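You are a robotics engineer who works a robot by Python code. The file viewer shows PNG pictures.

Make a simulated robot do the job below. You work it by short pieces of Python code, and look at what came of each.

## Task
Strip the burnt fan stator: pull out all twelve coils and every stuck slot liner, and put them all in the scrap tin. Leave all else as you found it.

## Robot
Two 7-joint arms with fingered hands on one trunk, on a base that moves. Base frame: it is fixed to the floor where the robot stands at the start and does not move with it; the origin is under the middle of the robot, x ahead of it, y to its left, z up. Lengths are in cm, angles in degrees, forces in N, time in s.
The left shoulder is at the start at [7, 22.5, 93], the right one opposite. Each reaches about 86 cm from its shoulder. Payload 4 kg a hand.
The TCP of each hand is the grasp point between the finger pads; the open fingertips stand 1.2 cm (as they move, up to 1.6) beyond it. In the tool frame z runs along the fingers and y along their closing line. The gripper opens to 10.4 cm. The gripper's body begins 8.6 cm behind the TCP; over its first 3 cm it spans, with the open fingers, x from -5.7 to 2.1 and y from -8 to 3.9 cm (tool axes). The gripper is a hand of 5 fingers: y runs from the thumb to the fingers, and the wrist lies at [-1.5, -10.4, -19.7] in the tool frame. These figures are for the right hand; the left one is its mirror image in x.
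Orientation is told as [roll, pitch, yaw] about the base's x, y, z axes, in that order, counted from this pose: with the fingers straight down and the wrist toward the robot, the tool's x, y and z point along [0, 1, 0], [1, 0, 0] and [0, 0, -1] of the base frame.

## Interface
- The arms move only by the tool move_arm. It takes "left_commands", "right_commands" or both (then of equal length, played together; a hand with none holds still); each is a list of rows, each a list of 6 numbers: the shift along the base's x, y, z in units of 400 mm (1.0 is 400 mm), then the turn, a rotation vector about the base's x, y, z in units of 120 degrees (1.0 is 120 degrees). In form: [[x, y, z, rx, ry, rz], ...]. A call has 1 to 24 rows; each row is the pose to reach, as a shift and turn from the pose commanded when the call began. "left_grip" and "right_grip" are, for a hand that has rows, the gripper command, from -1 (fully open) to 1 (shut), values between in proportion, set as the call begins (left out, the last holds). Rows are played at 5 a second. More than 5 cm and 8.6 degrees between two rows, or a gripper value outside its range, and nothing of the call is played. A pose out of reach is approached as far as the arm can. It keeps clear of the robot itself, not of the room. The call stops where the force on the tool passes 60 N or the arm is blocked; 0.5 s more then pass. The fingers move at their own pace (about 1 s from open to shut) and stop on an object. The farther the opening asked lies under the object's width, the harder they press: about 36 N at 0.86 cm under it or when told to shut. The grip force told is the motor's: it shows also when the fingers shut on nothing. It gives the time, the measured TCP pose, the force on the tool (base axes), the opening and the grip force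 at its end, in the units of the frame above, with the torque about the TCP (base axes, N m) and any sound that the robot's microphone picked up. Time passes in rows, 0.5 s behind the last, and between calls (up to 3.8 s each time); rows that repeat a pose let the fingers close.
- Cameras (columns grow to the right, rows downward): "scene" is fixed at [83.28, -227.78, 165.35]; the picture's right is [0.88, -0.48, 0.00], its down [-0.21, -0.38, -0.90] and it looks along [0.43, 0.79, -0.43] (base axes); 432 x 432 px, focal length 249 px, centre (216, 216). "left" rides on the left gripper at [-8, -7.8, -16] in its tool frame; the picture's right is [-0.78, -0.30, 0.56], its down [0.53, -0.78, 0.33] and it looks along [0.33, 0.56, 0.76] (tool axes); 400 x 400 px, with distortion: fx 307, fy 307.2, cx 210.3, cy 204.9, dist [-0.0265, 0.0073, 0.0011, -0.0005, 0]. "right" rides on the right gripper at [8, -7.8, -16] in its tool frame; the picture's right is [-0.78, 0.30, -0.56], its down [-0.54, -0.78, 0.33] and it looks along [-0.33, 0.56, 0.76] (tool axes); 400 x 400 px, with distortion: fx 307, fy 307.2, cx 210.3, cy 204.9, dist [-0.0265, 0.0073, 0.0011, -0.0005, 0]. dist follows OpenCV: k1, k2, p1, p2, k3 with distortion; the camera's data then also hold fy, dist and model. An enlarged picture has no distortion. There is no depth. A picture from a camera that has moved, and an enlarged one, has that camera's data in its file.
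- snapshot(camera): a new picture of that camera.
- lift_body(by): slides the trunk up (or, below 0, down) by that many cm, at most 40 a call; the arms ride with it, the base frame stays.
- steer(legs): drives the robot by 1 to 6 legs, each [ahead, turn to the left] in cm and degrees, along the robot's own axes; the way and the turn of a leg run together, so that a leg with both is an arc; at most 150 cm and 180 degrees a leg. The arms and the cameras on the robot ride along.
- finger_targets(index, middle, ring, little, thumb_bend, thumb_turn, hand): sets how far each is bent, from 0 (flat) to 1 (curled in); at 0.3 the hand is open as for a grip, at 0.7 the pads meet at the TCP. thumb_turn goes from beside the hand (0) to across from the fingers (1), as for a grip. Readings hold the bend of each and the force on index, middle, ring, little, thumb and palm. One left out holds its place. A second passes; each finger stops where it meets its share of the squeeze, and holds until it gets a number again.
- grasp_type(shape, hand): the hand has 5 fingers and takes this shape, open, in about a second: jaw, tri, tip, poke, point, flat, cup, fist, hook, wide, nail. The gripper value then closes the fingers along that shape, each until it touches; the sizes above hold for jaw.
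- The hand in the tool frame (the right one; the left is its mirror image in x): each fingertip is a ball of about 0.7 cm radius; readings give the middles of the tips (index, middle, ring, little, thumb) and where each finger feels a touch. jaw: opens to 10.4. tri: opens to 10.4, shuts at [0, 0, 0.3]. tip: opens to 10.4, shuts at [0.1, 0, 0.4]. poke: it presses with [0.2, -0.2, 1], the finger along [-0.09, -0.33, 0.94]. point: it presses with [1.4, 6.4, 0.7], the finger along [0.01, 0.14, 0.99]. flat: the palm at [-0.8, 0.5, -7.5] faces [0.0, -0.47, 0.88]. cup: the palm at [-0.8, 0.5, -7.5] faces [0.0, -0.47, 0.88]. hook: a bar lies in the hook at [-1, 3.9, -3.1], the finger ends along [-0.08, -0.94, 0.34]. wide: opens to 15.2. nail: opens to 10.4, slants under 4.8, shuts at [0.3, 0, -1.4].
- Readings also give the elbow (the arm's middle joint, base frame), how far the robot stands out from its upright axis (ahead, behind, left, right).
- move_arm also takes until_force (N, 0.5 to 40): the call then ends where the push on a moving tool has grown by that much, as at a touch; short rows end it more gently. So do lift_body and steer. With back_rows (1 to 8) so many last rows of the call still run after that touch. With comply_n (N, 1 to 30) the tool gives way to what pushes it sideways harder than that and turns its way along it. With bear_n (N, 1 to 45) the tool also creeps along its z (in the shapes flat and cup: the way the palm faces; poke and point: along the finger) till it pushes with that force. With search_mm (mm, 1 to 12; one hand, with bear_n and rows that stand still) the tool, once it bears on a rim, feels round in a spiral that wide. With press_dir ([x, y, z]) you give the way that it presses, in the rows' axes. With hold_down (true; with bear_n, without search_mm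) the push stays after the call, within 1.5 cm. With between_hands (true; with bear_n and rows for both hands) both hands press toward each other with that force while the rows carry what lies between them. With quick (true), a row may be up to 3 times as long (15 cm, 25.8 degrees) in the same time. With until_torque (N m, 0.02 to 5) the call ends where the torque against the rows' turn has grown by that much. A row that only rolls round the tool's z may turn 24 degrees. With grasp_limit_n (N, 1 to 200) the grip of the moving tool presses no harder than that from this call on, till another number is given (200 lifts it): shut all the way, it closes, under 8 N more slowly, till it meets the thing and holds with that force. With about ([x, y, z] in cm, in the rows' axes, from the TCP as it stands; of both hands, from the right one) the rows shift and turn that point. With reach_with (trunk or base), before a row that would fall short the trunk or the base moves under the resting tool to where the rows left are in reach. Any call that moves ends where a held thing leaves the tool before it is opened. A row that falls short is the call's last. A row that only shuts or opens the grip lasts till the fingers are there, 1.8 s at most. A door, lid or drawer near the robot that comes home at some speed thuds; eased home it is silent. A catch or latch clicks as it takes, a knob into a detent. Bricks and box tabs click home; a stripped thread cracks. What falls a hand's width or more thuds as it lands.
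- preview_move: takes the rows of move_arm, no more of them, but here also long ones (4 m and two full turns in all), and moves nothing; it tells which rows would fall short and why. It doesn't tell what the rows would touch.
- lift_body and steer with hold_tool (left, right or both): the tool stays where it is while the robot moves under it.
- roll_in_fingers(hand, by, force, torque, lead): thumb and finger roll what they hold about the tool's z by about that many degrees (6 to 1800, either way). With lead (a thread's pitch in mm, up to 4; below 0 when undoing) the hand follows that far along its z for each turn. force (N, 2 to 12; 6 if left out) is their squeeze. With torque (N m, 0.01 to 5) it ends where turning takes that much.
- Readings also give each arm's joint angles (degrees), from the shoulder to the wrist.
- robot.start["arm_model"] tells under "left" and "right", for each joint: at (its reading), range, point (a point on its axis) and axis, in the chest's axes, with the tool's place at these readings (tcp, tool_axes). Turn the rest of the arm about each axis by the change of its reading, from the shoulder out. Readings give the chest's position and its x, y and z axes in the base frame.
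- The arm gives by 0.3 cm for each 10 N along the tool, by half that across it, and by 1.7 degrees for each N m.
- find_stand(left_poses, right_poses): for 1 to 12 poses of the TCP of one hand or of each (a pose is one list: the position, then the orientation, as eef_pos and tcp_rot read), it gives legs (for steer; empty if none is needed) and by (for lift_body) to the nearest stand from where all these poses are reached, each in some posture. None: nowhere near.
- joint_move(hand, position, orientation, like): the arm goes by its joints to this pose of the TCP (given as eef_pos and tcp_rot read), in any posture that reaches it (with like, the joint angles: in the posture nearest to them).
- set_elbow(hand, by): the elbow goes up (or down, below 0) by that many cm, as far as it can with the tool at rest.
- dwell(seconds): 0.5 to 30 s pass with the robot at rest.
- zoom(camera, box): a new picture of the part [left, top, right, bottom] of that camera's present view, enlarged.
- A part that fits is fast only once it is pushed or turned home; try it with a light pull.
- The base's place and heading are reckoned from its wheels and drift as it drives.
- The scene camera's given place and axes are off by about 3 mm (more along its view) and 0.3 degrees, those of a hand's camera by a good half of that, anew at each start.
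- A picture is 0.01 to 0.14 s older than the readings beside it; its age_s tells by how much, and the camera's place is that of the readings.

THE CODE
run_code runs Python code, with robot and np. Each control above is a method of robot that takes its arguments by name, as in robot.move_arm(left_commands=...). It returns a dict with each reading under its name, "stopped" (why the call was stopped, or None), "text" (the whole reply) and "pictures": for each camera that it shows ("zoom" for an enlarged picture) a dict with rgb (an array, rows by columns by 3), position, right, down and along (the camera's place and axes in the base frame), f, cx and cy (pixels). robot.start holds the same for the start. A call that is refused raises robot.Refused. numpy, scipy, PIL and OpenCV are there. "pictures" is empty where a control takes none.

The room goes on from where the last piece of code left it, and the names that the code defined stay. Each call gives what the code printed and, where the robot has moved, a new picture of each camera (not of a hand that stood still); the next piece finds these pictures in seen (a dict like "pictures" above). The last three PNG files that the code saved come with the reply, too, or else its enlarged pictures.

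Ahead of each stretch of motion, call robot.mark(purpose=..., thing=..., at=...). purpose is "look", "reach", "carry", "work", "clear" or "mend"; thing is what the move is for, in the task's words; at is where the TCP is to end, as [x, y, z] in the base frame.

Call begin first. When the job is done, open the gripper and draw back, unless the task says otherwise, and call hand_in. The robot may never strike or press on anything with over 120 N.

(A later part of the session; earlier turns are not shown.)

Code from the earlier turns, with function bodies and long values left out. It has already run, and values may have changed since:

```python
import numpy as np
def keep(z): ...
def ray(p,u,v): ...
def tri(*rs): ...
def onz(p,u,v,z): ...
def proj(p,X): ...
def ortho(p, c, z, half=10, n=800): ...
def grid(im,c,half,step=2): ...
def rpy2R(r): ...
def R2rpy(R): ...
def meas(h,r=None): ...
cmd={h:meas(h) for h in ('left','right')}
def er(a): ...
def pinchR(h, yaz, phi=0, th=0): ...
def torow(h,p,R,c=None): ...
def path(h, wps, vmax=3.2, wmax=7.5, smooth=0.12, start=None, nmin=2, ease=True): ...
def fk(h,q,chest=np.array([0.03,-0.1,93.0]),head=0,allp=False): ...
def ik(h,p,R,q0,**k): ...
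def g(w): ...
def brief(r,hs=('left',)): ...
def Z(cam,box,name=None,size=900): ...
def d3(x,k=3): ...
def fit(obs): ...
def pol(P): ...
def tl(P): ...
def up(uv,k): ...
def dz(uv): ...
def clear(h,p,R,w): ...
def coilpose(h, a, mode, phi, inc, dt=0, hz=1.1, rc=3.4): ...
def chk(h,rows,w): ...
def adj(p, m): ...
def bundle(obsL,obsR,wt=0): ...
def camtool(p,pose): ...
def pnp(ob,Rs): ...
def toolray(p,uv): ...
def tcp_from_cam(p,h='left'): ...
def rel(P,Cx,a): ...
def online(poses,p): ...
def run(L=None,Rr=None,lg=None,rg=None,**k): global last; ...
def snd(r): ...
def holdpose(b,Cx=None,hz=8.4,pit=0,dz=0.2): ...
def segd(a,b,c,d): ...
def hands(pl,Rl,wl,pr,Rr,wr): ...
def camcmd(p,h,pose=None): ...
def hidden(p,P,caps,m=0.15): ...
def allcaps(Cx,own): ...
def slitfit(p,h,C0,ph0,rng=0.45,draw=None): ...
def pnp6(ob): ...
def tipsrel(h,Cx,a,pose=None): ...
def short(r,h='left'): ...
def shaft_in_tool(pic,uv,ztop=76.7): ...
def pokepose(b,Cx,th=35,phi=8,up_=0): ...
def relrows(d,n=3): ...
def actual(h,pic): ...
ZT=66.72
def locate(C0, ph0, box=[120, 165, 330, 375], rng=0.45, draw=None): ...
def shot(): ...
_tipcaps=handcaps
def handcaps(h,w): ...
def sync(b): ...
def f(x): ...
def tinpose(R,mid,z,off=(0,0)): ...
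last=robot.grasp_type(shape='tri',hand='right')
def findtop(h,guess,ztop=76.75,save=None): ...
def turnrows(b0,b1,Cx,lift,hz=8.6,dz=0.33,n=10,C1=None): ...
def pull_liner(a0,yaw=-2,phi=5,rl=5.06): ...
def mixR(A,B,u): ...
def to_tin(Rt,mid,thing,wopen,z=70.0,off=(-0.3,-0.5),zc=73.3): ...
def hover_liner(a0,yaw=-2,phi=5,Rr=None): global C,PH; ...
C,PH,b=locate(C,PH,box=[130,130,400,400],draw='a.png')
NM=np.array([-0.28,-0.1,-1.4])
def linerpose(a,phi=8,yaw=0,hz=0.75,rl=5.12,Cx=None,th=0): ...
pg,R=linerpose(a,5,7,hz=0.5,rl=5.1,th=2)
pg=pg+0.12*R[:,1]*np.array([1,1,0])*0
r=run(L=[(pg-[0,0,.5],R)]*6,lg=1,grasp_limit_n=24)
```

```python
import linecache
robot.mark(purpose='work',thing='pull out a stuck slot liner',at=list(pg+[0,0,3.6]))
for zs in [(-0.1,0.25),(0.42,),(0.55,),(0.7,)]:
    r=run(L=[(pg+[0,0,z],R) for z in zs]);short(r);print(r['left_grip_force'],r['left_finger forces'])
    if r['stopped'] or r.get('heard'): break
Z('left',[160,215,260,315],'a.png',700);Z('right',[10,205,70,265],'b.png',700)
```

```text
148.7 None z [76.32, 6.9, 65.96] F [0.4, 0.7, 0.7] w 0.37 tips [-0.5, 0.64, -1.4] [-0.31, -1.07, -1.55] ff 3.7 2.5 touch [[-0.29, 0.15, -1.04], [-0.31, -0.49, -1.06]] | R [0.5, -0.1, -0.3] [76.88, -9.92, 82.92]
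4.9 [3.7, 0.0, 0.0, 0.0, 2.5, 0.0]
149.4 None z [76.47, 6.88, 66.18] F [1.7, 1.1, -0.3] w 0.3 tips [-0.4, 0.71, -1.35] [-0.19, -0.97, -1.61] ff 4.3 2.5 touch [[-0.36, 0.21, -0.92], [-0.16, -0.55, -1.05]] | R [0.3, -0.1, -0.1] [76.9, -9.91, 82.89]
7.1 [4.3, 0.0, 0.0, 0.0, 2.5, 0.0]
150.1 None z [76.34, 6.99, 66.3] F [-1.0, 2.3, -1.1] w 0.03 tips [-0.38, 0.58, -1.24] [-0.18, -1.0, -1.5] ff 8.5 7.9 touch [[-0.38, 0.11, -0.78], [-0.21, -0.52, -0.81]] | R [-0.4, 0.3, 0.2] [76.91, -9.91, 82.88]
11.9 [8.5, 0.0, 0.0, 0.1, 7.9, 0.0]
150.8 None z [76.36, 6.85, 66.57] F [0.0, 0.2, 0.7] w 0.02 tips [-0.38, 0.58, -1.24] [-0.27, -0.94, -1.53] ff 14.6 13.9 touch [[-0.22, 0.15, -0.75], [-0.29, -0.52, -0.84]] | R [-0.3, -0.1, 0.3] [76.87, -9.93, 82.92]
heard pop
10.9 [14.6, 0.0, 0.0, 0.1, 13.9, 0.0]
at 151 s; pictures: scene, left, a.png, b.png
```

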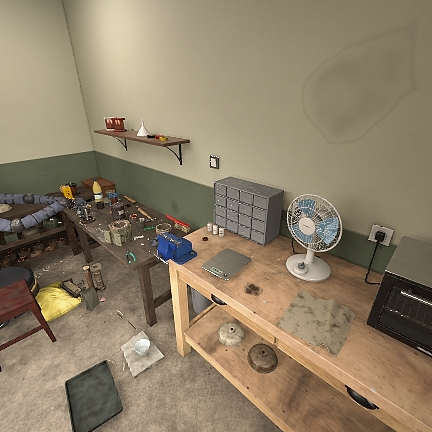

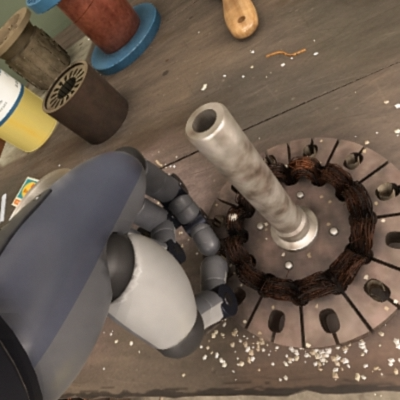

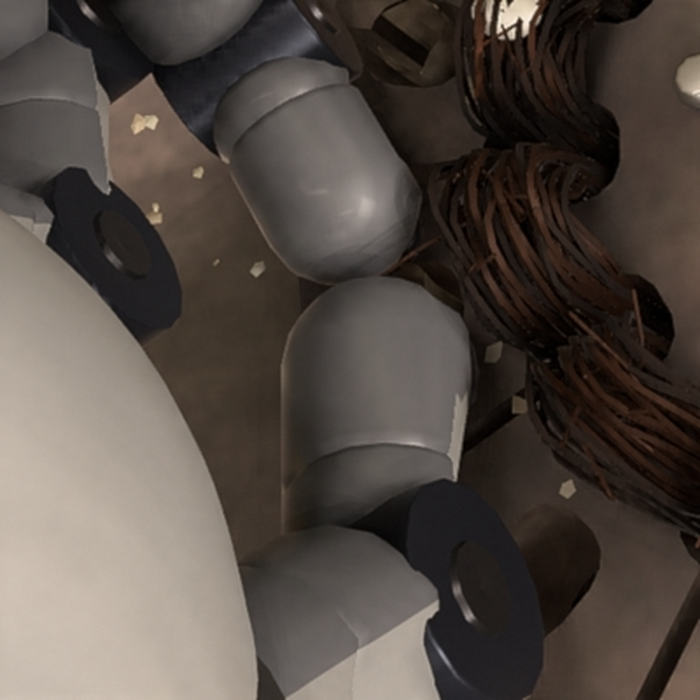

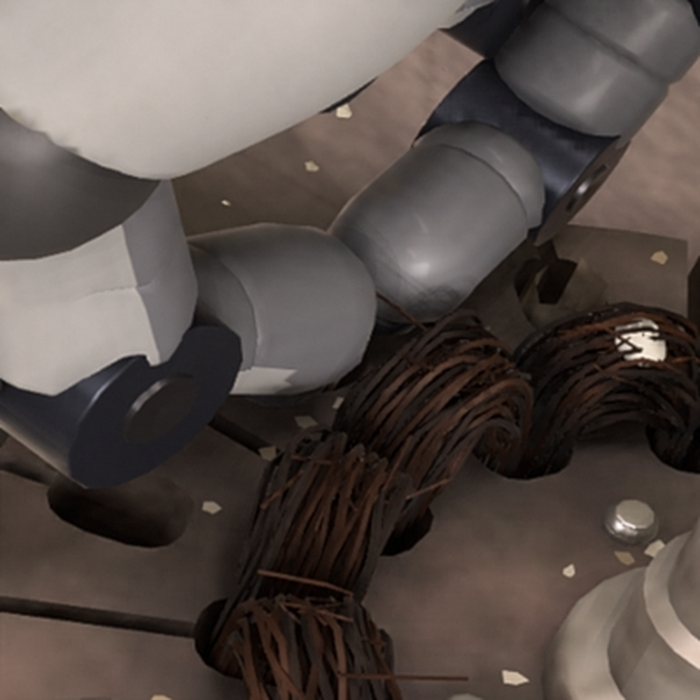

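```python
r=run(L=[(pg+[0,0,z],R) for z in (1.1,1.7,2.4,3.2,3.9)]);short(r)
Z('left',[160,215,260,315],'a.png',700)
if r['left_finger forces'][0]>3 and not r['stopped']:
    to_tin(pinchR('left',15,20,0),NM,'slot liner',1.75,z=70.4)
    Z('left',[110,150,330,370],'b.png',800)
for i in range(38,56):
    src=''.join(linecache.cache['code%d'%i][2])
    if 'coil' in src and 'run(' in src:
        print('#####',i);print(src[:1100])
```

```text
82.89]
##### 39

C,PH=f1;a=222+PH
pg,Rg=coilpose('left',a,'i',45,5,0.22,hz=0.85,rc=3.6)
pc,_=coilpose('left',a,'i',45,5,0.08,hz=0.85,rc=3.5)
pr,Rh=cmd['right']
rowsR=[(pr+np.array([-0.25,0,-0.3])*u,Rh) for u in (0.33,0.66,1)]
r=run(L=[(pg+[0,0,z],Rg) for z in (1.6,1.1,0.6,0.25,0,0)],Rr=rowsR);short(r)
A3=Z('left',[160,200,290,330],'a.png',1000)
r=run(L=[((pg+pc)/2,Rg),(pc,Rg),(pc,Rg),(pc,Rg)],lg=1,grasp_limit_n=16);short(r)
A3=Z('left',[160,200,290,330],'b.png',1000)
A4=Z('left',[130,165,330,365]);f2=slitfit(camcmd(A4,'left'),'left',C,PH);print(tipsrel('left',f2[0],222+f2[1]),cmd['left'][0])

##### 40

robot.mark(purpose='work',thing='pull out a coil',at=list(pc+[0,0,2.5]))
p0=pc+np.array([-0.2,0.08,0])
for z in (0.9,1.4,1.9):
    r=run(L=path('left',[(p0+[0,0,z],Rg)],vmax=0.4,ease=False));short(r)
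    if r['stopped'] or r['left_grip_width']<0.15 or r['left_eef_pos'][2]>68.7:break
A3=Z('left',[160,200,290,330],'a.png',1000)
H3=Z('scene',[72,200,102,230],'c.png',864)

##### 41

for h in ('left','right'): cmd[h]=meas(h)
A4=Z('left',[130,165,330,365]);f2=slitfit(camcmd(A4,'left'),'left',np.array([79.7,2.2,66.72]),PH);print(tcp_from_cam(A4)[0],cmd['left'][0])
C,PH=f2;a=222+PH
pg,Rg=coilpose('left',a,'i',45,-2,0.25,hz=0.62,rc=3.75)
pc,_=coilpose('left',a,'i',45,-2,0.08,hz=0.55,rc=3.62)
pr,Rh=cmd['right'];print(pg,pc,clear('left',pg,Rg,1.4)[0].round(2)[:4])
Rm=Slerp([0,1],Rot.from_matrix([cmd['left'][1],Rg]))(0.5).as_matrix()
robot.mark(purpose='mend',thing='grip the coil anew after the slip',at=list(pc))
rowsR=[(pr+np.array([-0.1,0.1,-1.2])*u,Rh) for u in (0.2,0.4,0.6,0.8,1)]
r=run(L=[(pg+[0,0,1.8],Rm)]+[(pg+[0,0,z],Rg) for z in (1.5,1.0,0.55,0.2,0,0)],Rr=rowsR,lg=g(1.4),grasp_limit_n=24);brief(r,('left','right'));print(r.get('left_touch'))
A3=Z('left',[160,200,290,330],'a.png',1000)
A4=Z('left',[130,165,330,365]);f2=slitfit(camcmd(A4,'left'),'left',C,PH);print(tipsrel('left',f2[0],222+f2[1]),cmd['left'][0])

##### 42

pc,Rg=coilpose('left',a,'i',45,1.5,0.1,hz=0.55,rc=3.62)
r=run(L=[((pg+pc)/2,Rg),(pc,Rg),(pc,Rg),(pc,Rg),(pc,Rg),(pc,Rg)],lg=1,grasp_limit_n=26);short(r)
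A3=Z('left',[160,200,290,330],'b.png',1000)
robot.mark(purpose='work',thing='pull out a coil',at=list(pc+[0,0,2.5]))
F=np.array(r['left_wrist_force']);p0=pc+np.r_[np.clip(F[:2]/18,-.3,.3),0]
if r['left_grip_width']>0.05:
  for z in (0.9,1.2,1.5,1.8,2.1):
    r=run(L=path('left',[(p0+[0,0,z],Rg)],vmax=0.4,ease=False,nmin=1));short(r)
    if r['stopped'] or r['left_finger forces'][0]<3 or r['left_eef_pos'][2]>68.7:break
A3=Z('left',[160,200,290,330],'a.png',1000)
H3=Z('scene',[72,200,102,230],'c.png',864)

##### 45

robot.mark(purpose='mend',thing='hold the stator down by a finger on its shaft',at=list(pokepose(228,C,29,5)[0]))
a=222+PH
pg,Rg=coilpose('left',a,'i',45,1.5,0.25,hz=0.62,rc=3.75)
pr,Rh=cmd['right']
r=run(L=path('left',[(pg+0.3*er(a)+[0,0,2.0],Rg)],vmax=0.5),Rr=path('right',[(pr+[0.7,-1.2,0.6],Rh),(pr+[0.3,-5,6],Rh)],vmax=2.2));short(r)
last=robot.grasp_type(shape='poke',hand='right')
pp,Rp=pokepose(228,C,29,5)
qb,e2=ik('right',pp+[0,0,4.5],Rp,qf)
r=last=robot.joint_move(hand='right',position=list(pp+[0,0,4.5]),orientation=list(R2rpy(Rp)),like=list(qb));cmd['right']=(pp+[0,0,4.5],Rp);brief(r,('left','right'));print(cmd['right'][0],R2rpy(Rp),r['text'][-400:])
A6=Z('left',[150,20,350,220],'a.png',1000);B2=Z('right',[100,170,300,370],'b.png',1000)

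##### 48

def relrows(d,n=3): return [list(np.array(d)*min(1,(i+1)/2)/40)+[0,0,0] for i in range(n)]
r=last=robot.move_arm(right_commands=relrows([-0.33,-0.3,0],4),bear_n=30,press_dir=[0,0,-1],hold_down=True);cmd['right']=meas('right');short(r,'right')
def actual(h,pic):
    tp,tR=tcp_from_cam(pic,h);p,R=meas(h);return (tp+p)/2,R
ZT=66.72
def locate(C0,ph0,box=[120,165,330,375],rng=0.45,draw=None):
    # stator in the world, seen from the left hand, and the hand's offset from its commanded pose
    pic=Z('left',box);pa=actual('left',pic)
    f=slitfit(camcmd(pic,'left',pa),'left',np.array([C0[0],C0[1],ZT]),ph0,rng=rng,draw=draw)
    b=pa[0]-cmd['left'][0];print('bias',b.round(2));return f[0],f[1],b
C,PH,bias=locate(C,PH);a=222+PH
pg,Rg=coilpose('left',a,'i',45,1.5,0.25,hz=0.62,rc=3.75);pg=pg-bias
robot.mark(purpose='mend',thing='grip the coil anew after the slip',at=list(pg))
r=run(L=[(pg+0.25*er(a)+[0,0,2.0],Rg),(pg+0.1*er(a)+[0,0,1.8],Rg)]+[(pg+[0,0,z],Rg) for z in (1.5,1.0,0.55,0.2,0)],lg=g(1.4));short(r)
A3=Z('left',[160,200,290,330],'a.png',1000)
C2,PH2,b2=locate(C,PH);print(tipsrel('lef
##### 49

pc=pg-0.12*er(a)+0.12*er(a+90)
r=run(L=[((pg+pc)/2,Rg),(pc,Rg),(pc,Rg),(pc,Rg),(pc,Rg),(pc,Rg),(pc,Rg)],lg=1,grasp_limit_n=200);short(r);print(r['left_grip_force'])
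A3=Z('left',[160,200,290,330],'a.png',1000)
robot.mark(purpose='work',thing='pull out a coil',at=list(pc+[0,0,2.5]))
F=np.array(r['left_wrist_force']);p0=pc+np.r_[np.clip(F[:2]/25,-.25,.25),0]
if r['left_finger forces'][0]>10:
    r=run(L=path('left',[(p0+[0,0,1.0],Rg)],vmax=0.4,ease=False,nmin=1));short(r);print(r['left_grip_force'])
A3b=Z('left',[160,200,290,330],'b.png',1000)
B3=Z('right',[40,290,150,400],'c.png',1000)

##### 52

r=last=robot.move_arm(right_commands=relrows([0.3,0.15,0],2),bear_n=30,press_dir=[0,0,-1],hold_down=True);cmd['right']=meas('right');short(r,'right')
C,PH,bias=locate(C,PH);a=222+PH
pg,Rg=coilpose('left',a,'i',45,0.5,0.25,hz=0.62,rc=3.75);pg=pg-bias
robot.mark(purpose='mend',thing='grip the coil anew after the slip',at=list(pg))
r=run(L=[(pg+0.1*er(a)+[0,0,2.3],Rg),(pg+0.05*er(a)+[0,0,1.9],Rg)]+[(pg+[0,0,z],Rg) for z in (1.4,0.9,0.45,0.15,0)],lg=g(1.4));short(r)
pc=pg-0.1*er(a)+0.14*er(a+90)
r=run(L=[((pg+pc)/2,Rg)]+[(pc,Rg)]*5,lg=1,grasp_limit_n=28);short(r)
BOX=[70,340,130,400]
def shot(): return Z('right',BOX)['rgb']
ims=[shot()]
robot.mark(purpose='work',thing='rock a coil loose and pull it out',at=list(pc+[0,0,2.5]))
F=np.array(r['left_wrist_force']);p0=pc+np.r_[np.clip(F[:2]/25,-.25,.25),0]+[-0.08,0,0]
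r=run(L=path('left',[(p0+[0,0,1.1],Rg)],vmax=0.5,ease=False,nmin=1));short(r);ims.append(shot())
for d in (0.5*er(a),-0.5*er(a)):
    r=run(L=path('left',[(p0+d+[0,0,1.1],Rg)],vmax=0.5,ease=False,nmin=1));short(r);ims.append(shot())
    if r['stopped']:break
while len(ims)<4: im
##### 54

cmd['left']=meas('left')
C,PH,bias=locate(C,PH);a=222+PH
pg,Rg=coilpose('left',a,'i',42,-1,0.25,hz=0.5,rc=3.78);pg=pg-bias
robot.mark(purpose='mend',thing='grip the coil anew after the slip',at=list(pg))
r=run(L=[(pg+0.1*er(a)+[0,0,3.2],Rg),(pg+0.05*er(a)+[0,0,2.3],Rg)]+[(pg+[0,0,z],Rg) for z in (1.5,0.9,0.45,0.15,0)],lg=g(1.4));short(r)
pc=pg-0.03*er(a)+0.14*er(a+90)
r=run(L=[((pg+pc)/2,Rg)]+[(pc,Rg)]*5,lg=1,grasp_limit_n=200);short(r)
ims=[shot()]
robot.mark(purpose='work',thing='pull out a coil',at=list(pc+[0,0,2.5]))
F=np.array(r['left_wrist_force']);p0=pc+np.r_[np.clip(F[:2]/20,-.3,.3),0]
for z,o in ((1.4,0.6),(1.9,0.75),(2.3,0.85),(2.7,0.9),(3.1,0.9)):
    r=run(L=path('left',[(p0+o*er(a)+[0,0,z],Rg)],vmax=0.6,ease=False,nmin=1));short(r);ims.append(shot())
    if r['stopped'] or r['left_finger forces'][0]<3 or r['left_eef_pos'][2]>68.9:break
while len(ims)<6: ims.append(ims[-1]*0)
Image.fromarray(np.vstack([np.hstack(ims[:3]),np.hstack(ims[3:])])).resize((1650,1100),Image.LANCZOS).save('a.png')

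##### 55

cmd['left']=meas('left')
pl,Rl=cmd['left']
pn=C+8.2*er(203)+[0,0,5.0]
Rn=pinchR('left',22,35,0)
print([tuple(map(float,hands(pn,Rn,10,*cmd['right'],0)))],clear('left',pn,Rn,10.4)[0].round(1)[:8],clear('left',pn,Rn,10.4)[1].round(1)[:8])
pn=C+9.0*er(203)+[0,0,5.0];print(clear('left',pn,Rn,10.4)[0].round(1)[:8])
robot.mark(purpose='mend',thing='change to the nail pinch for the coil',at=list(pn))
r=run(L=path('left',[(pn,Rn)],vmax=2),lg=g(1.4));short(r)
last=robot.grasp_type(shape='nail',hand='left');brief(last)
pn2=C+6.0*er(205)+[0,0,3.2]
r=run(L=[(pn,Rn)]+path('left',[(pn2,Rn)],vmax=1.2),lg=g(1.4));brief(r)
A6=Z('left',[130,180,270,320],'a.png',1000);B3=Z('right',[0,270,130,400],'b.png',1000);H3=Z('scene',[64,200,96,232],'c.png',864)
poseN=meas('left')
at 156 s; pictures: scene, left, a.png, b.png
```

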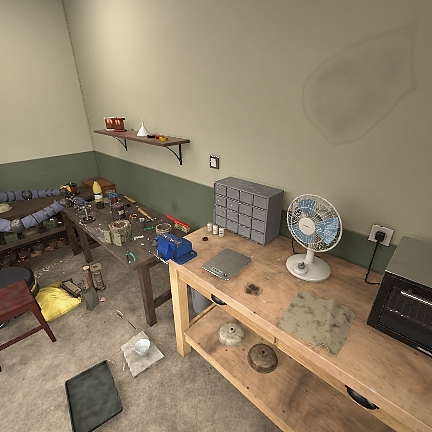

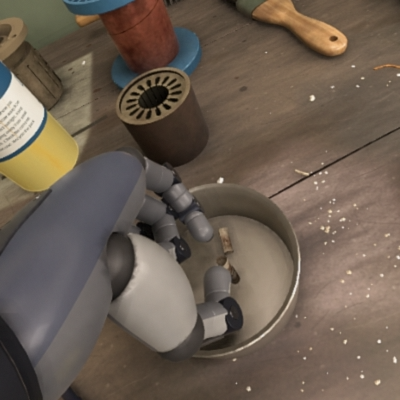

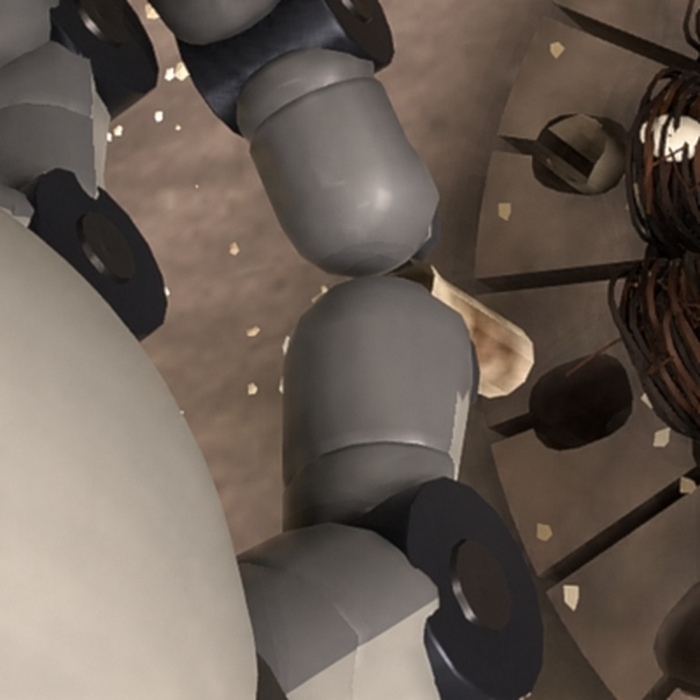

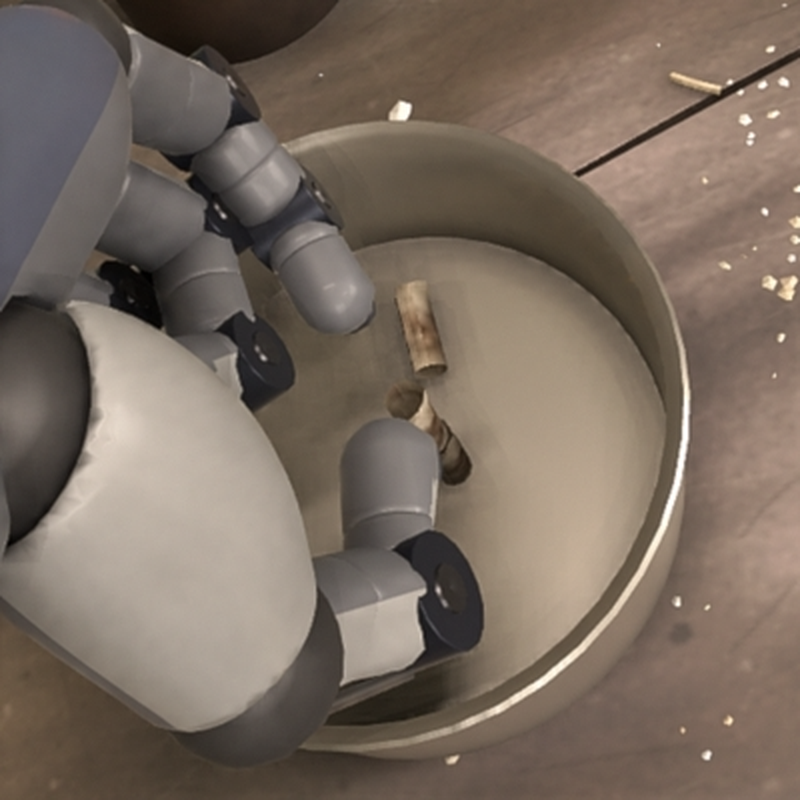

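```python
def coilpose2(a,phi,psi,inc=0,dt=0.1,hz=0.58,rc=3.62,Cx=None):
    Cx=C if Cx is None else Cx
    R=pinchR('left',a+180+psi,phi,inc)
    t=er(a-90)
    mid=Cx+rc*er(a)+dt*t+[0,0,hz]
    return mid-R@[0,0,0.33],R
def clearT(p,R,w):
    out=[];low=[]
    for a_,b_,r_ in _tipcaps('left',w):
        P=p+(a_+np.linspace(0,1,12)[:,None]*(b_-a_))@R.T-C
        rad=np.hypot(P[:,0],P[:,1]);dr=np.maximum(rad-0.95,0);dzz=np.maximum(P[:,2]-10,0)
        out.append((np.hypot(dr,dzz)-r_).min());low.append((P[:,2]-r_).min())
    return np.array(out),np.array(low)
a=162+PH
p,R=coilpose2(a,45,0);print(rel(p-R[:,2],p,a), coilpose('left',a,'i',45,0,0.1,0.58,3.62)[0]-p)
for phi in (15,20,25,30,35,45):
  for psi in (0,8,15,22):
    s=''
    for inc in (0,5):
        p,R=coilpose2(a,phi,psi,inc,dt=0.15);c=clearT(p,R,0.9)[0]
        s+=' | %5.2f %2d'%(c.min(),c.argmin())
    q,e=ik('left',p,R,np.array([75,10,-60,45,60,-60,40.]));pts=fk('left',q,allp=True)[2]
    print(phi,psi,s,q.round(),round(e,2),round(np.linalg.norm(pts[5]-pts[1]),1))
```

```text
[ 0.   -0.71  0.71] [0. 0. 0.]
15 0  | -0.86  3 | -0.62  3 [ 73.   3. -70.  53.  27. -70.  83.] 0.0 59.1
15 8  | -0.46  3 | -0.29  3 [ 74.  -0. -72.  49.  26. -74.  90.] 0.0 59.9
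15 15  | -0.09  3 |  0.02  3 [ 76.  -4. -74.  44.  26. -77.  96.] 0.0 60.8
15 22  |  0.28  3 |  0.35  3 [ 77.  -8. -76.  38.  27. -79. 102.] 0.0 61.9
20 0  | -0.60  3 | -0.41  3 [ 70.   6. -67.  58.  25. -68.  85.] 0.0 58.0
20 8  | -0.17  3 | -0.03  3 [ 71.   3. -69.  55.  22. -72.  93.] 0.0 58.6
20 15  |  0.22  3 |  0.31  3 [ 73.   0. -71.  51.  22. -76. 100.] 0.0 59.4
20 22  |  0.52  2 |  0.59  2 [ 74.  -3. -73.  46.  22. -79. 106.] 0.0 60.4
25 0  | -0.33  3 | -0.17  3 [ 67.   8. -64.  61.  23. -65.  86.] 0.0 57.1
25 8  |  0.10  2 |  0.22  2 [ 68.   5. -66.  60.  19. -70.  95.] 0.0 57.5
25 15  |  0.37  2 |  0.45  2 [ 69.   3. -68.  57.  17. -74. 102.] 0.0 58.2
25 22  |  0.61  2 |  0.67  2 [ 71.  -0. -70.  53.  17. -78. 109.] 0.0 59.1
30 0  | -0.11  2 |  0.03  2 [ 63.   9. -60.  65.  20. -62.  87.] 0.0 56.3
30 8  |  0.21  2 |  0.30  2 [ 64.   7. -62.  64.  16. -67.  97.] 0.0 56.5
30 15  |  0.45  2 |  0.52  2 [ 66.   5. -64.  62.  13. -72. 104.] 0.0 57.0
30 22  |  0.70  2 |  0.76  2 [ 67.   2. -67.  58.  12. -77. 111.] 0.0 57.8
35 0  |  0.00  2 |  0.12  2 [ 60.  10. -56.  67.  18. -58.  88.] 0.0 55.6
35 8  |  0.29  2 |  0.36  2 [ 60.   9. -58.  67.  12. -64.  98.] 0.0 55.6
35 15  |  0.53  2 |  0.60  2 [ 62.   6. -61.  65.   9. -69. 106.] 0.0 56.0
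35 22  |  0.79  2 |  0.84  2 [ 64.   4. -64.  63.   7. -74. 114.] 0.0 56.8
45 0  |  0.13  2 |  0.21  2 [ 52.  11. -46.  70.  14. -50.  87.] 0.0 54.6
45 8  |  0.41  2 |  0.48  2 [ 52.   9. -48.  71.   5. -56.  98.] 0.0 54.3
45 15  |  0.68  2 |  0.73  2 [ 53.   8. -52.  71.  -1. -62. 108.] 0.0 54.5
45 22  |  0.90  1 |  0.92  1 [ 56.   6. -57.  69.  -3. -68. 118.] 0.0 55.0
at 156 s; pictures: none, as the robot has not moved
```

```python
def hands2(pl,Rl,wl,pr,Rr,wr=0):
    A=[(pl+Rl@a_,pl+Rl@b_,r_) for a_,b_,r_ in _tipcaps('left',wl)]
    cr=_tipcaps('right',wr);cr=cr+[(a_+[-1.7,0,0],b_+[-1.7,0,0],r_) for a_,b_,r_ in cr[:4]]
    B=[(pr+Rr@a_,pr+Rr@b_,r_) for a_,b_,r_ in cr]
    return min((round(float(segd(a_,b_,c_,d_)-r_-s_),1),i,j) for i,(a_,b_,r_) in enumerate(A) for j,(c_,d_,s_) in enumerate(B))
qR=np.array(last['right_joint angles'])
for b_ in (228,240,252,264):
  for th,ph in ((29,5),(29,20),(20,20),(35,15)):
    pp,Rp=pokepose(b_,C,th,ph);q,e=ik('right',pp,Rp,qR);pts=fk('right',q,allp=True)[2]
    s=[]
    for a in (207,177):
        p,R=coilpose2(a,26,10,2,dt=0.12)
        s.append((hands2(p,R,1,pp,Rp),hands2(p+[0,0,3.5],R,1,pp,Rp)))
    print(b_,th,ph,q.round(),round(e,2),round(np.linalg.norm(pts[5]-pts[1]),1),s)
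p,R=coilpose2(207,45,0);print(hands2(p,R,1,*pokepose(228,C,29,5)),hands2(p+[0,0,3.5],R,1,*pokepose(228,C,29,5)))
```

```text
228 29 5 [ 77.   6. -54.  34.  97. -43. -42.] 0.0 62.3 [((0.2, 22, 21), (0.2, 22, 21)), ((2.6, 20, 0), (1.7, 3, 0))]
228 29 20 [ 83.  -3. -43.   7. 108. -56. -60.] 1.53 64.1 [((1.1, 22, 22), (-0.2, 22, 22)), ((2.6, 20, 0), (1.7, 3, 0))]
228 20 20 [ 86.  -4. -49.   7. 104. -57. -50.] 2.4 64.1 [((1.7, 22, 22), (-1.1, 22, 22)), ((2.5, 20, 0), (1.6, 3, 0))]
228 35 15 [ 82.  -3. -41.   8. 111. -54. -68.] 0.12 64.1 [((0.8, 22, 22), (0.7, 22, 22)), ((2.5, 20, 5), (1.7, 3, 0))]
240 29 5 [ 84.  -4. -45.   7. 107. -56. -70.] 1.11 64.1 [((0.7, 22, 22), (0.0, 22, 22)), ((2.5, 20, 0), (1.6, 3, 0))]
240 29 20 [ 83.  -2. -44.   7. 111. -62. -66.] 4.22 64.1 [((2.4, 20, 5), (1.6, 3, 5)), ((2.4, 20, 1), (1.5, 3, 0))]
240 20 20 [ 86.  -3. -49.   7. 106. -63. -58.] 4.85 64.1 [((2.5, 20, 4), (1.0, 22, 22)), ((2.4, 20, 0), (1.5, 3, 0))]
240 35 15 [ 82.  -2. -40.   7. 112. -60. -73.] 2.87 64.1 [((2.2, 22, 22), (1.6, 3, 5)), ((2.5, 20, 0), (1.6, 3, 0))]
252 29 5 [ 84.  -3. -45.   7. 110. -63. -78.] 3.66 64.1 [((2.1, 22, 22), (1.4, 22, 22)), ((2.4, 20, 0), (1.4, 3, 1))]
252 29 20 [ 84.  -2. -48.   7. 116. -68. -71.] 6.94 64.1 [((2.5, 20, 5), (1.7, 3, 0)), ((2.3, 20, 0), (1.4, 3, 0))]
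252 20 20 [ 86.  -3. -50.   7. 109. -68. -65.] 7.35 64.1 [((2.6, 20, 0), (1.7, 3, 0)), ((2.2, 20, 1), (1.3, 3, 1))]
252 35 15 [ 82.  -1. -43.   7. 116. -66. -78.] 5.68 64.1 [((2.5, 20, 5), (1.7, 3, 4)), ((2.4, 20, 0), (1.5, 3, 0))]
264 29 5 [ 85.  -2. -47.   7. 112. -68. -84.] 6.27 64.1 [((2.5, 20, 1), (1.6, 3, 1)), ((2.3, 20, 0), (1.3, 3, 0))]
264 29 20 [ 84.  -2. -51.   7. 119. -73. -76.] 9.67 64.1 [((2.5, 20, 0), (1.6, 3, 0)), ((2.2, 20, 0), (1.3, 3, 0))]
264 20 20 [ 87.  -3. -57.   7. 116. -73. -72.] 9.84 64.1 [((2.4, 20, 1), (1.5, 3, 1)), ((2.1, 20, 0), (1.2, 3, 0))]
264 35 15 [ 83.  -1. -50.   7. 122. -72. -82.] 8.5 64.1 [((2.6, 20, 0), (1.6, 3, 1)), ((2.3, 20, 0), (1.3, 3, 0))]
(4.0, 22, 22) (2.7, 3, 5)
at 156 s; pictures: none, as the robot has not moved
```

```python
res=[]
Ls=[(p+[0,0,z],R) for p,R in (coilpose2(207,28,10,2,dt=0.12),coilpose2(177,26,10,2,dt=0.12)) for z in (0,3.5)]
for b_ in (204,216,228,240,252):
  for th in (20,29,38,47,55):
    for ph in (-25,-10,5,20):
        pp,Rp=pokepose(b_,C,th,ph);q,e=ik('right',pp,Rp,qR);pts=fk('right',q,allp=True)[2]
        if e>0.05 or q[3]<15: continue
        s=[hands2(p,R,1,pp,Rp) for p,R in Ls]
        res.append((min(x[0] for x in s),b_,th,ph,q.round().tolist(),s))
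res.sort(reverse=True)
for x in res[:12]: print(x)
for a in (177,165,150):
    p,R=coilpose2(a,26,10,2,dt=0.12);q,e=ik('left',p,R,np.array([75,10,-60,45,60,-60,40.]));pts=fk('left',q,allp=True)[2];print(a,q.round(),round(e,2),round(np.linalg.norm(pts[5]-pts[1]),1))
```

```text
(1.6, 228, 55, 5, [60.0, 5.0, -30.0, 43.0, 112.0, -36.0, -77.0], [(1.9, 22, 20), (1.6, 3, 5), (2.4, 20, 5), (1.6, 3, 5)])
(1.5, 216, 55, 20, [60.0, 4.0, -28.0, 40.0, 115.0, -37.0, -74.0], [(2.4, 20, 5), (1.5, 3, 5), (2.4, 20, 4), (1.5, 3, 5)])
(1.5, 216, 47, 20, [64.0, 7.0, -38.0, 41.0, 109.0, -35.0, -58.0], [(2.2, 22, 20), (1.5, 3, 5), (2.4, 20, 5), (1.5, 3, 5)])
(1.4, 240, 55, -10, [59.0, 5.0, -30.0, 46.0, 110.0, -35.0, -84.0], [(1.4, 22, 20), (1.7, 3, 5), (2.5, 20, 5), (1.7, 3, 5)])
(1.4, 228, 47, 5, [65.0, 8.0, -40.0, 44.0, 106.0, -35.0, -63.0], [(1.4, 22, 20), (1.6, 3, 5), (2.5, 20, 5), (1.6, 3, 5)])
(1.2, 252, 55, -25, [57.0, 5.0, -28.0, 47.0, 110.0, -35.0, -94.0], [(1.2, 22, 20), (1.7, 20, 2), (2.6, 20, 5), (1.7, 3, 0)])
(1.0, 228, 38, 5, [71.0, 8.0, -49.0, 41.0, 101.0, -37.0, -49.0], [(1.0, 22, 20), (1.7, 3, 4), (2.5, 20, 5), (1.7, 3, 1)])
(0.9, 216, 38, 20, [70.0, 8.0, -46.0, 39.0, 104.0, -37.0, -44.0], [(0.9, 22, 22), (1.2, 22, 22), (2.4, 20, 5), (1.6, 3, 5)])
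(0.8, 240, 55, -25, [54.0, 9.0, -40.0, 61.0, 96.0, -14.0, -71.0], [(0.8, 22, 11), (1.0, 7, 7), (2.5, 20, 5), (1.6, 20, 2)])
(0.8, 240, 47, -10, [64.0, 8.0, -40.0, 47.0, 104.0, -34.0, -70.0], [(0.8, 22, 20), (1.7, 3, 5), (2.6, 20, 1), (1.7, 3, 0)])
(0.8, 204, 55, 20, [55.0, 9.0, -38.0, 57.0, 101.0, -16.0, -52.0], [(0.8, 21, 22), (1.3, 7, 7), (2.3, 20, 5), (1.4, 3, 5)])
(0.6, 252, 47, -25, [61.0, 8.0, -38.0, 49.0, 105.0, -33.0, -82.0], [(0.6, 22, 20), (1.6, 20, 2), (2.6, 20, 0), (1.5, 20, 2)])
177 [ 67.  14. -61.  59.  45. -53.  57.] 0.0 57.6
165 [ 69.  14. -59.  52.  61. -50.  33.] 0.0 59.3
150 [ 72.   8. -49.  33.  76. -55.  -2.] 0.0 62.5
at 156 s; pictures: none, as the robot has not moved
```

```python
a=132+PH
PHI,PSI,INC=26,10,2
pg,Rg=coilpose2(a,PHI,PSI,INC,dt=0.22,hz=0.62,rc=3.75)
hov=pg+0.25*er(a)+[0,0,2.0]
p0,Ra=cmd['left']
robot.mark(purpose='reach',thing='coil',at=list(pg))
pa=np.array([75.5,18.5,73.2]);Rm=mixR(Ra,Rg,0.3)
r=run(L=path('left',[(p0+[-0.2,-0.8,2.6],Ra),(pa,Rm)],vmax=2.6));short(r)
last=robot.grasp_type(shape='tip',hand='left')
last=robot.grasp_type(shape='poke',hand='right')
pp,Rp=pokepose(228,C,31,5)
rowsL=path('left',[(np.array([72.8,8,72.3]),mixR(Ra,Rg,0.85)),(hov+1.0*er(a)+[0,0.5,0.7],Rg),(hov,Rg)],vmax=2.6)
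rowsR=path('right',[(pp+[0,-1.5,3.2],Rp),(pp+[0,0,1.6],Rp)],vmax=1.5)
n=max(len(rowsL),len(rowsR))
ws=np.clip(10.4-np.arange(1,n+1)*1.8,1.4,11)
print(len(rowsL),len(rowsR),[hands2(*rowsL[min(i,len(rowsL)-1)],ws[i],*rowsR[min(i,len(rowsR)-1)])[0] for i in range(n)],[round(float(clearT(p,R,ws[i])[0].min()),2) for i,(p,R) in enumerate(rowsL)])
```

```text
157.2 None z [75.49, 18.56, 73.22] F [0.1, 0.8, 0.8] w 1.74 tips [-0.28, 1.63, -1.37] [-0.27, -1.67, -1.48] ff 0.1 0.1 touch [] | R [-0.9, -0.2, -0.3] [76.88, -9.91, 82.9]
9 11 [22.3, 19.9, 17.7, 15.4, 13.4, 10.4, 7.5, 5.3, 3.9, 3.1, 2.7] [14.58, 12.04, 9.69, 7.64, 6.05, 4.29, 2.43, 1.14, 0.47]
at 160 s; pictures: scene, right, left
```

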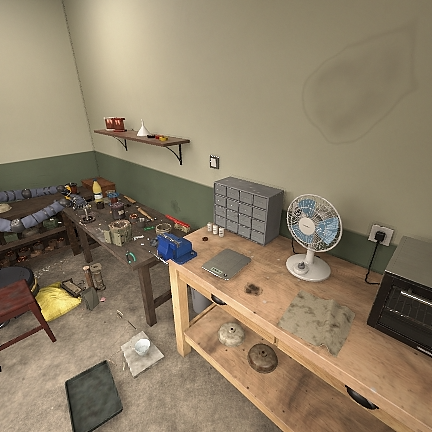

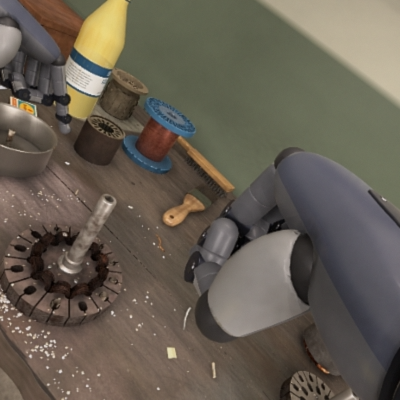

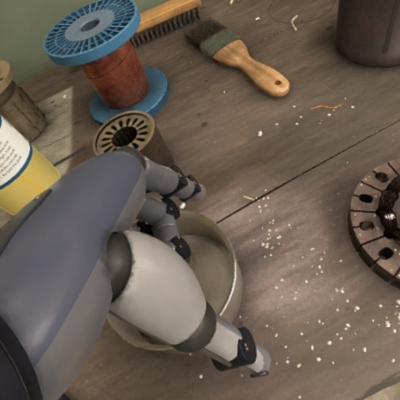

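```python
r=run(L=rowsL,Rr=rowsR,lg=g(1.4),grasp_limit_n=200);brief(r,('left','right'))
C,PH,b=locate(C,PH,box=[120,150,360,390],draw='a.png');sync(b)
P,bR=findtop('right',C,save='b.png')
print(last['right_fingertips'][0])
Z('right',[0,230,170,400],'c.png',900);
```

```text
t 162.4 stopped None
left [74.71, 2.85, 69.59] [-26.2, -1.7, 7.1] F [0.3, -0.1, -0.1] T [0.04, -0.01, 0.02] w 1.34 gf 0.1
  tips [[-0.06, 1.43, 0.41], [0.92, -0.4, -4.66], [2.54, -0.62, -5.49], [3.74, -0.78, -6.19], [0.06, -1.5, 0.35]] bend [0.64, 0.93, 0.95, 0.96, 0.65, 1.0] ff [0.0, 0.0, 0.1, 0.1, 0.0, 0.0] q [73.4, 17.0, -70.7, 61.5, 52.4, -51.6, 61.8]
right [78.72, 1.72, 79.25] [4.6, -31.0, 48.2] F [-0.6, 0.1, 0.0] T [0.01, 0.02, -0.01] w 0.0 gf 0.1
  tips [[0.22, 0.07, 0.28], [-0.89, -0.41, -4.7], [-2.46, -0.73, -5.5], [-3.75, -0.83, -6.22], [0.67, -0.36, -4.09]] bend [0.71, 0.93, 0.95, 0.96, 1.0, 1.0] ff [0.1, 0.1, 0.0, 0.0, 0.0, 0.1] q [76.6, 7.0, -52.2, 37.8, 94.8, -42.7, -41.0]
fit [78.76  2.21 44.96] n 16 inl 16 sd [0.03 0.01 0.23]
bias [0.04 0.14 0.01]
top [78.41  1.99 76.75] score 53 bias [-0.12 -0.04  0.06]
[0.22, 0.07, 0.28]
at 162 s; pictures: scene, right, left, a.png, b.png, c.png
```

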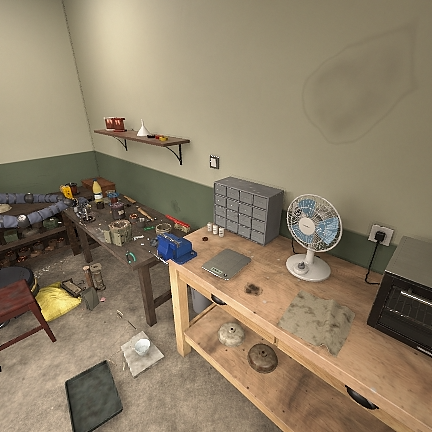

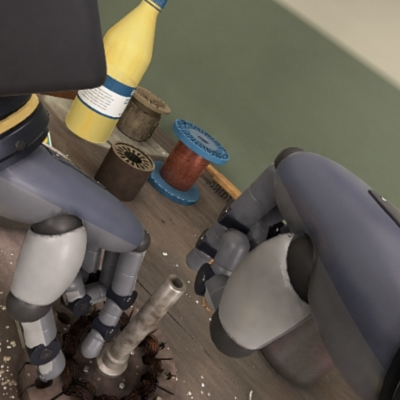

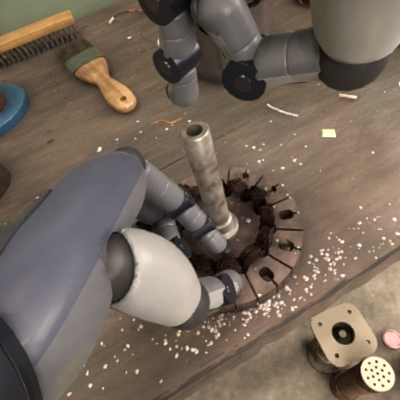

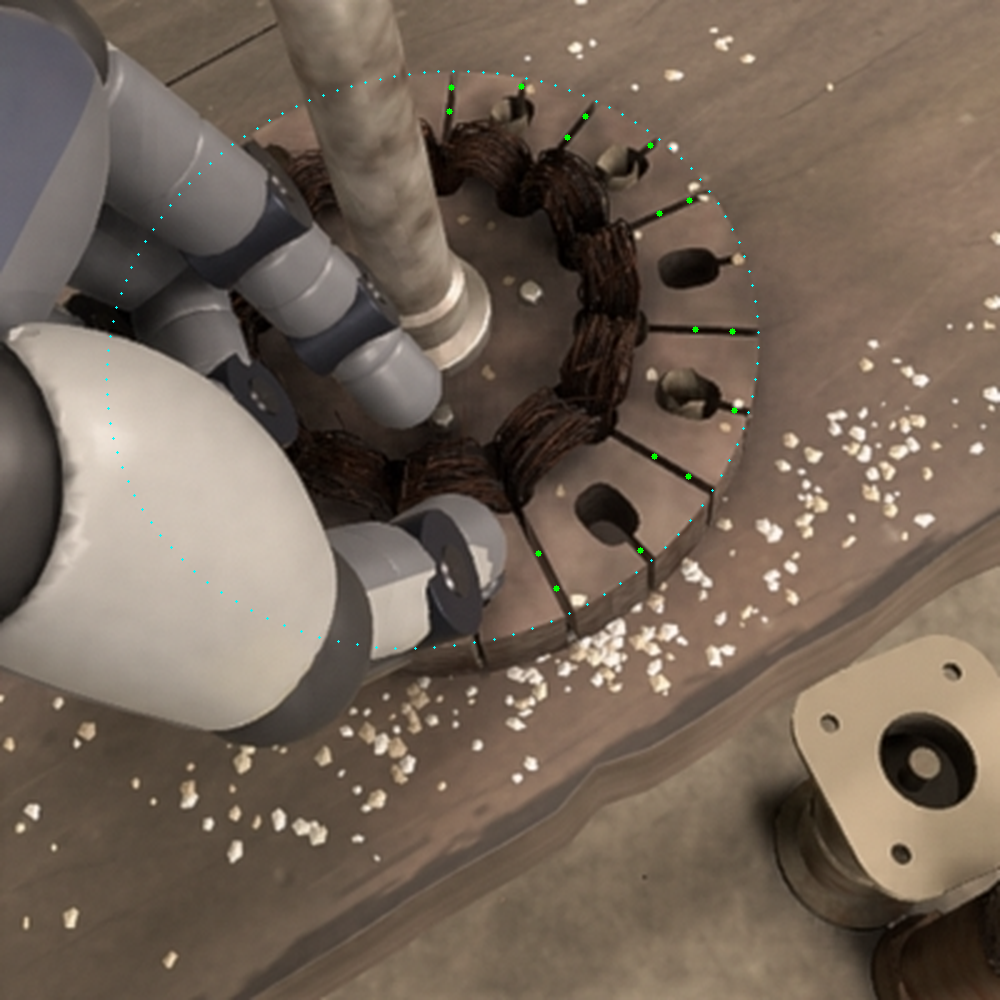

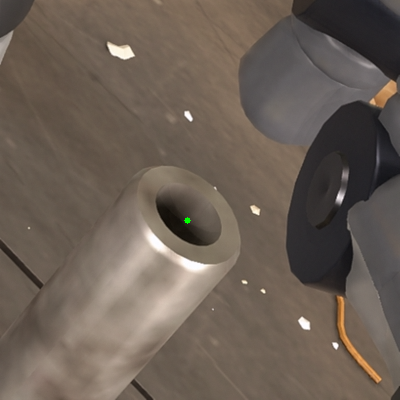

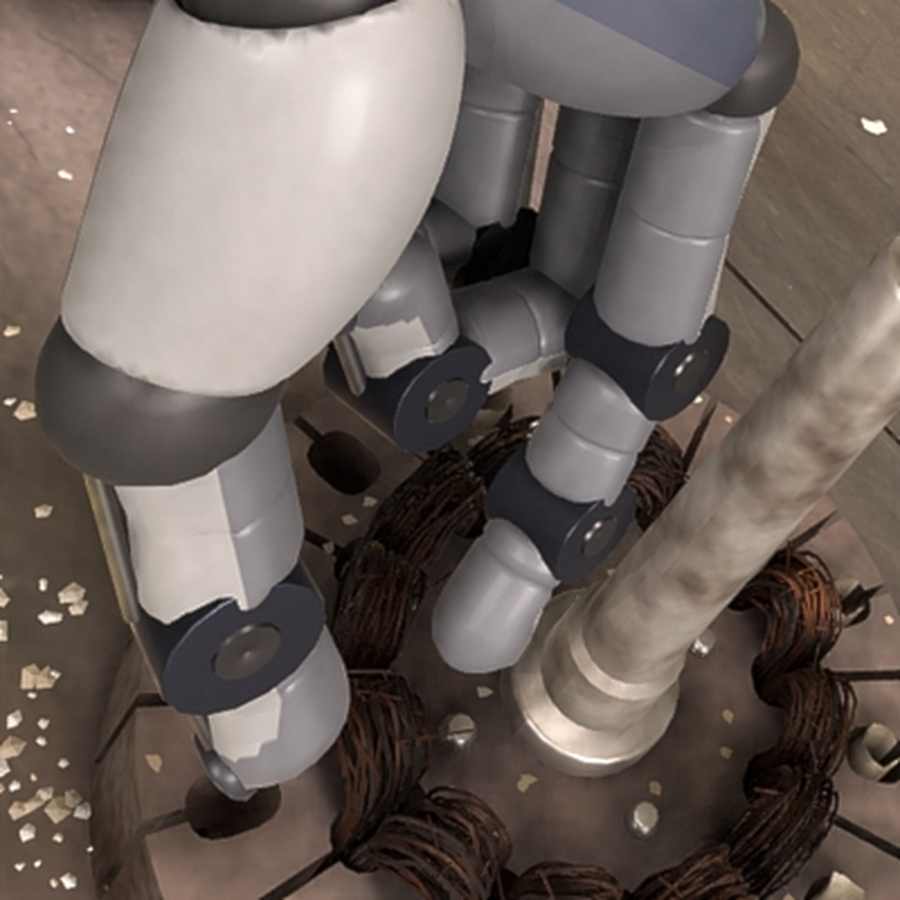

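```python
cmd['right']=(cmd['right'][0]+bR,cmd['right'][1])
CR=np.array([0.6*P[0]+0.4*C[0],0.6*P[1]+0.4*C[1],ZT])
pp=CR+[0,0,10.7]-Rp@np.array([0.22,0.07,0.28])
a=132+PH
pg,Rg=coilpose2(a,PHI,PSI,INC,dt=0.2,hz=0.62,rc=3.75)
robot.mark(purpose='work',thing='hold the stator down by its shaft',at=list(pp))
r=run(L=[(pg+0.15*er(a)+[0,0,1.7],Rg),(pg+0.05*er(a)+[0,0,1.4],Rg),(pg+[0,0,1.2],Rg)],Rr=[(pp+[0,0,z],Rp) for z in (0.8,0.2,-0.15)]);short(r,'right')
r=last=robot.move_arm(right_commands=relrows([-0.1,-0.1,0],4),bear_n=40,press_dir=[0,0,-1],hold_down=True);cmd['right']=meas('right');short(r,'right')
C,PH,b=locate(C,PH,box=[120,150,360,390]);sync(b)
Z('left',[150,70,250,170],'a.png',700);Z('right',[130,230,230,330],'b.png',700);Z('right',[0,290,110,400],'c.png',800);
```

```text
163.5 None z [78.64, 1.85, 77.61] F [0.4, 0.3, 2.0] w 0.0 tips [0.15, 0.14, 0.26] [0.67, -0.36, -4.09] ff 2.3 0.0 touch [[0.09, -0.07, 0.91]] | R [0.4, 0.3, 2.0] [78.64, 1.85, 77.61]
164.8 None z [78.27, 1.64, 77.31] F [-3.7, -3.8, 27.1] w 0.0 tips [0.21, 0.4, 0.42] [0.67, -0.36, -4.09] ff 27.2 0.0 touch [[-0.02, 0.36, 0.83]] | R [-3.7, -3.8, 27.1] [78.27, 1.64, 77.31]
fit [78.72  2.09 44.7 ] n 15 inl 15 sd [0.03 0.01 0.22]
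bias [-0.31 -0.2   0.32]
at 165 s; pictures: scene, right, left, a.png, b.png, c.png
```

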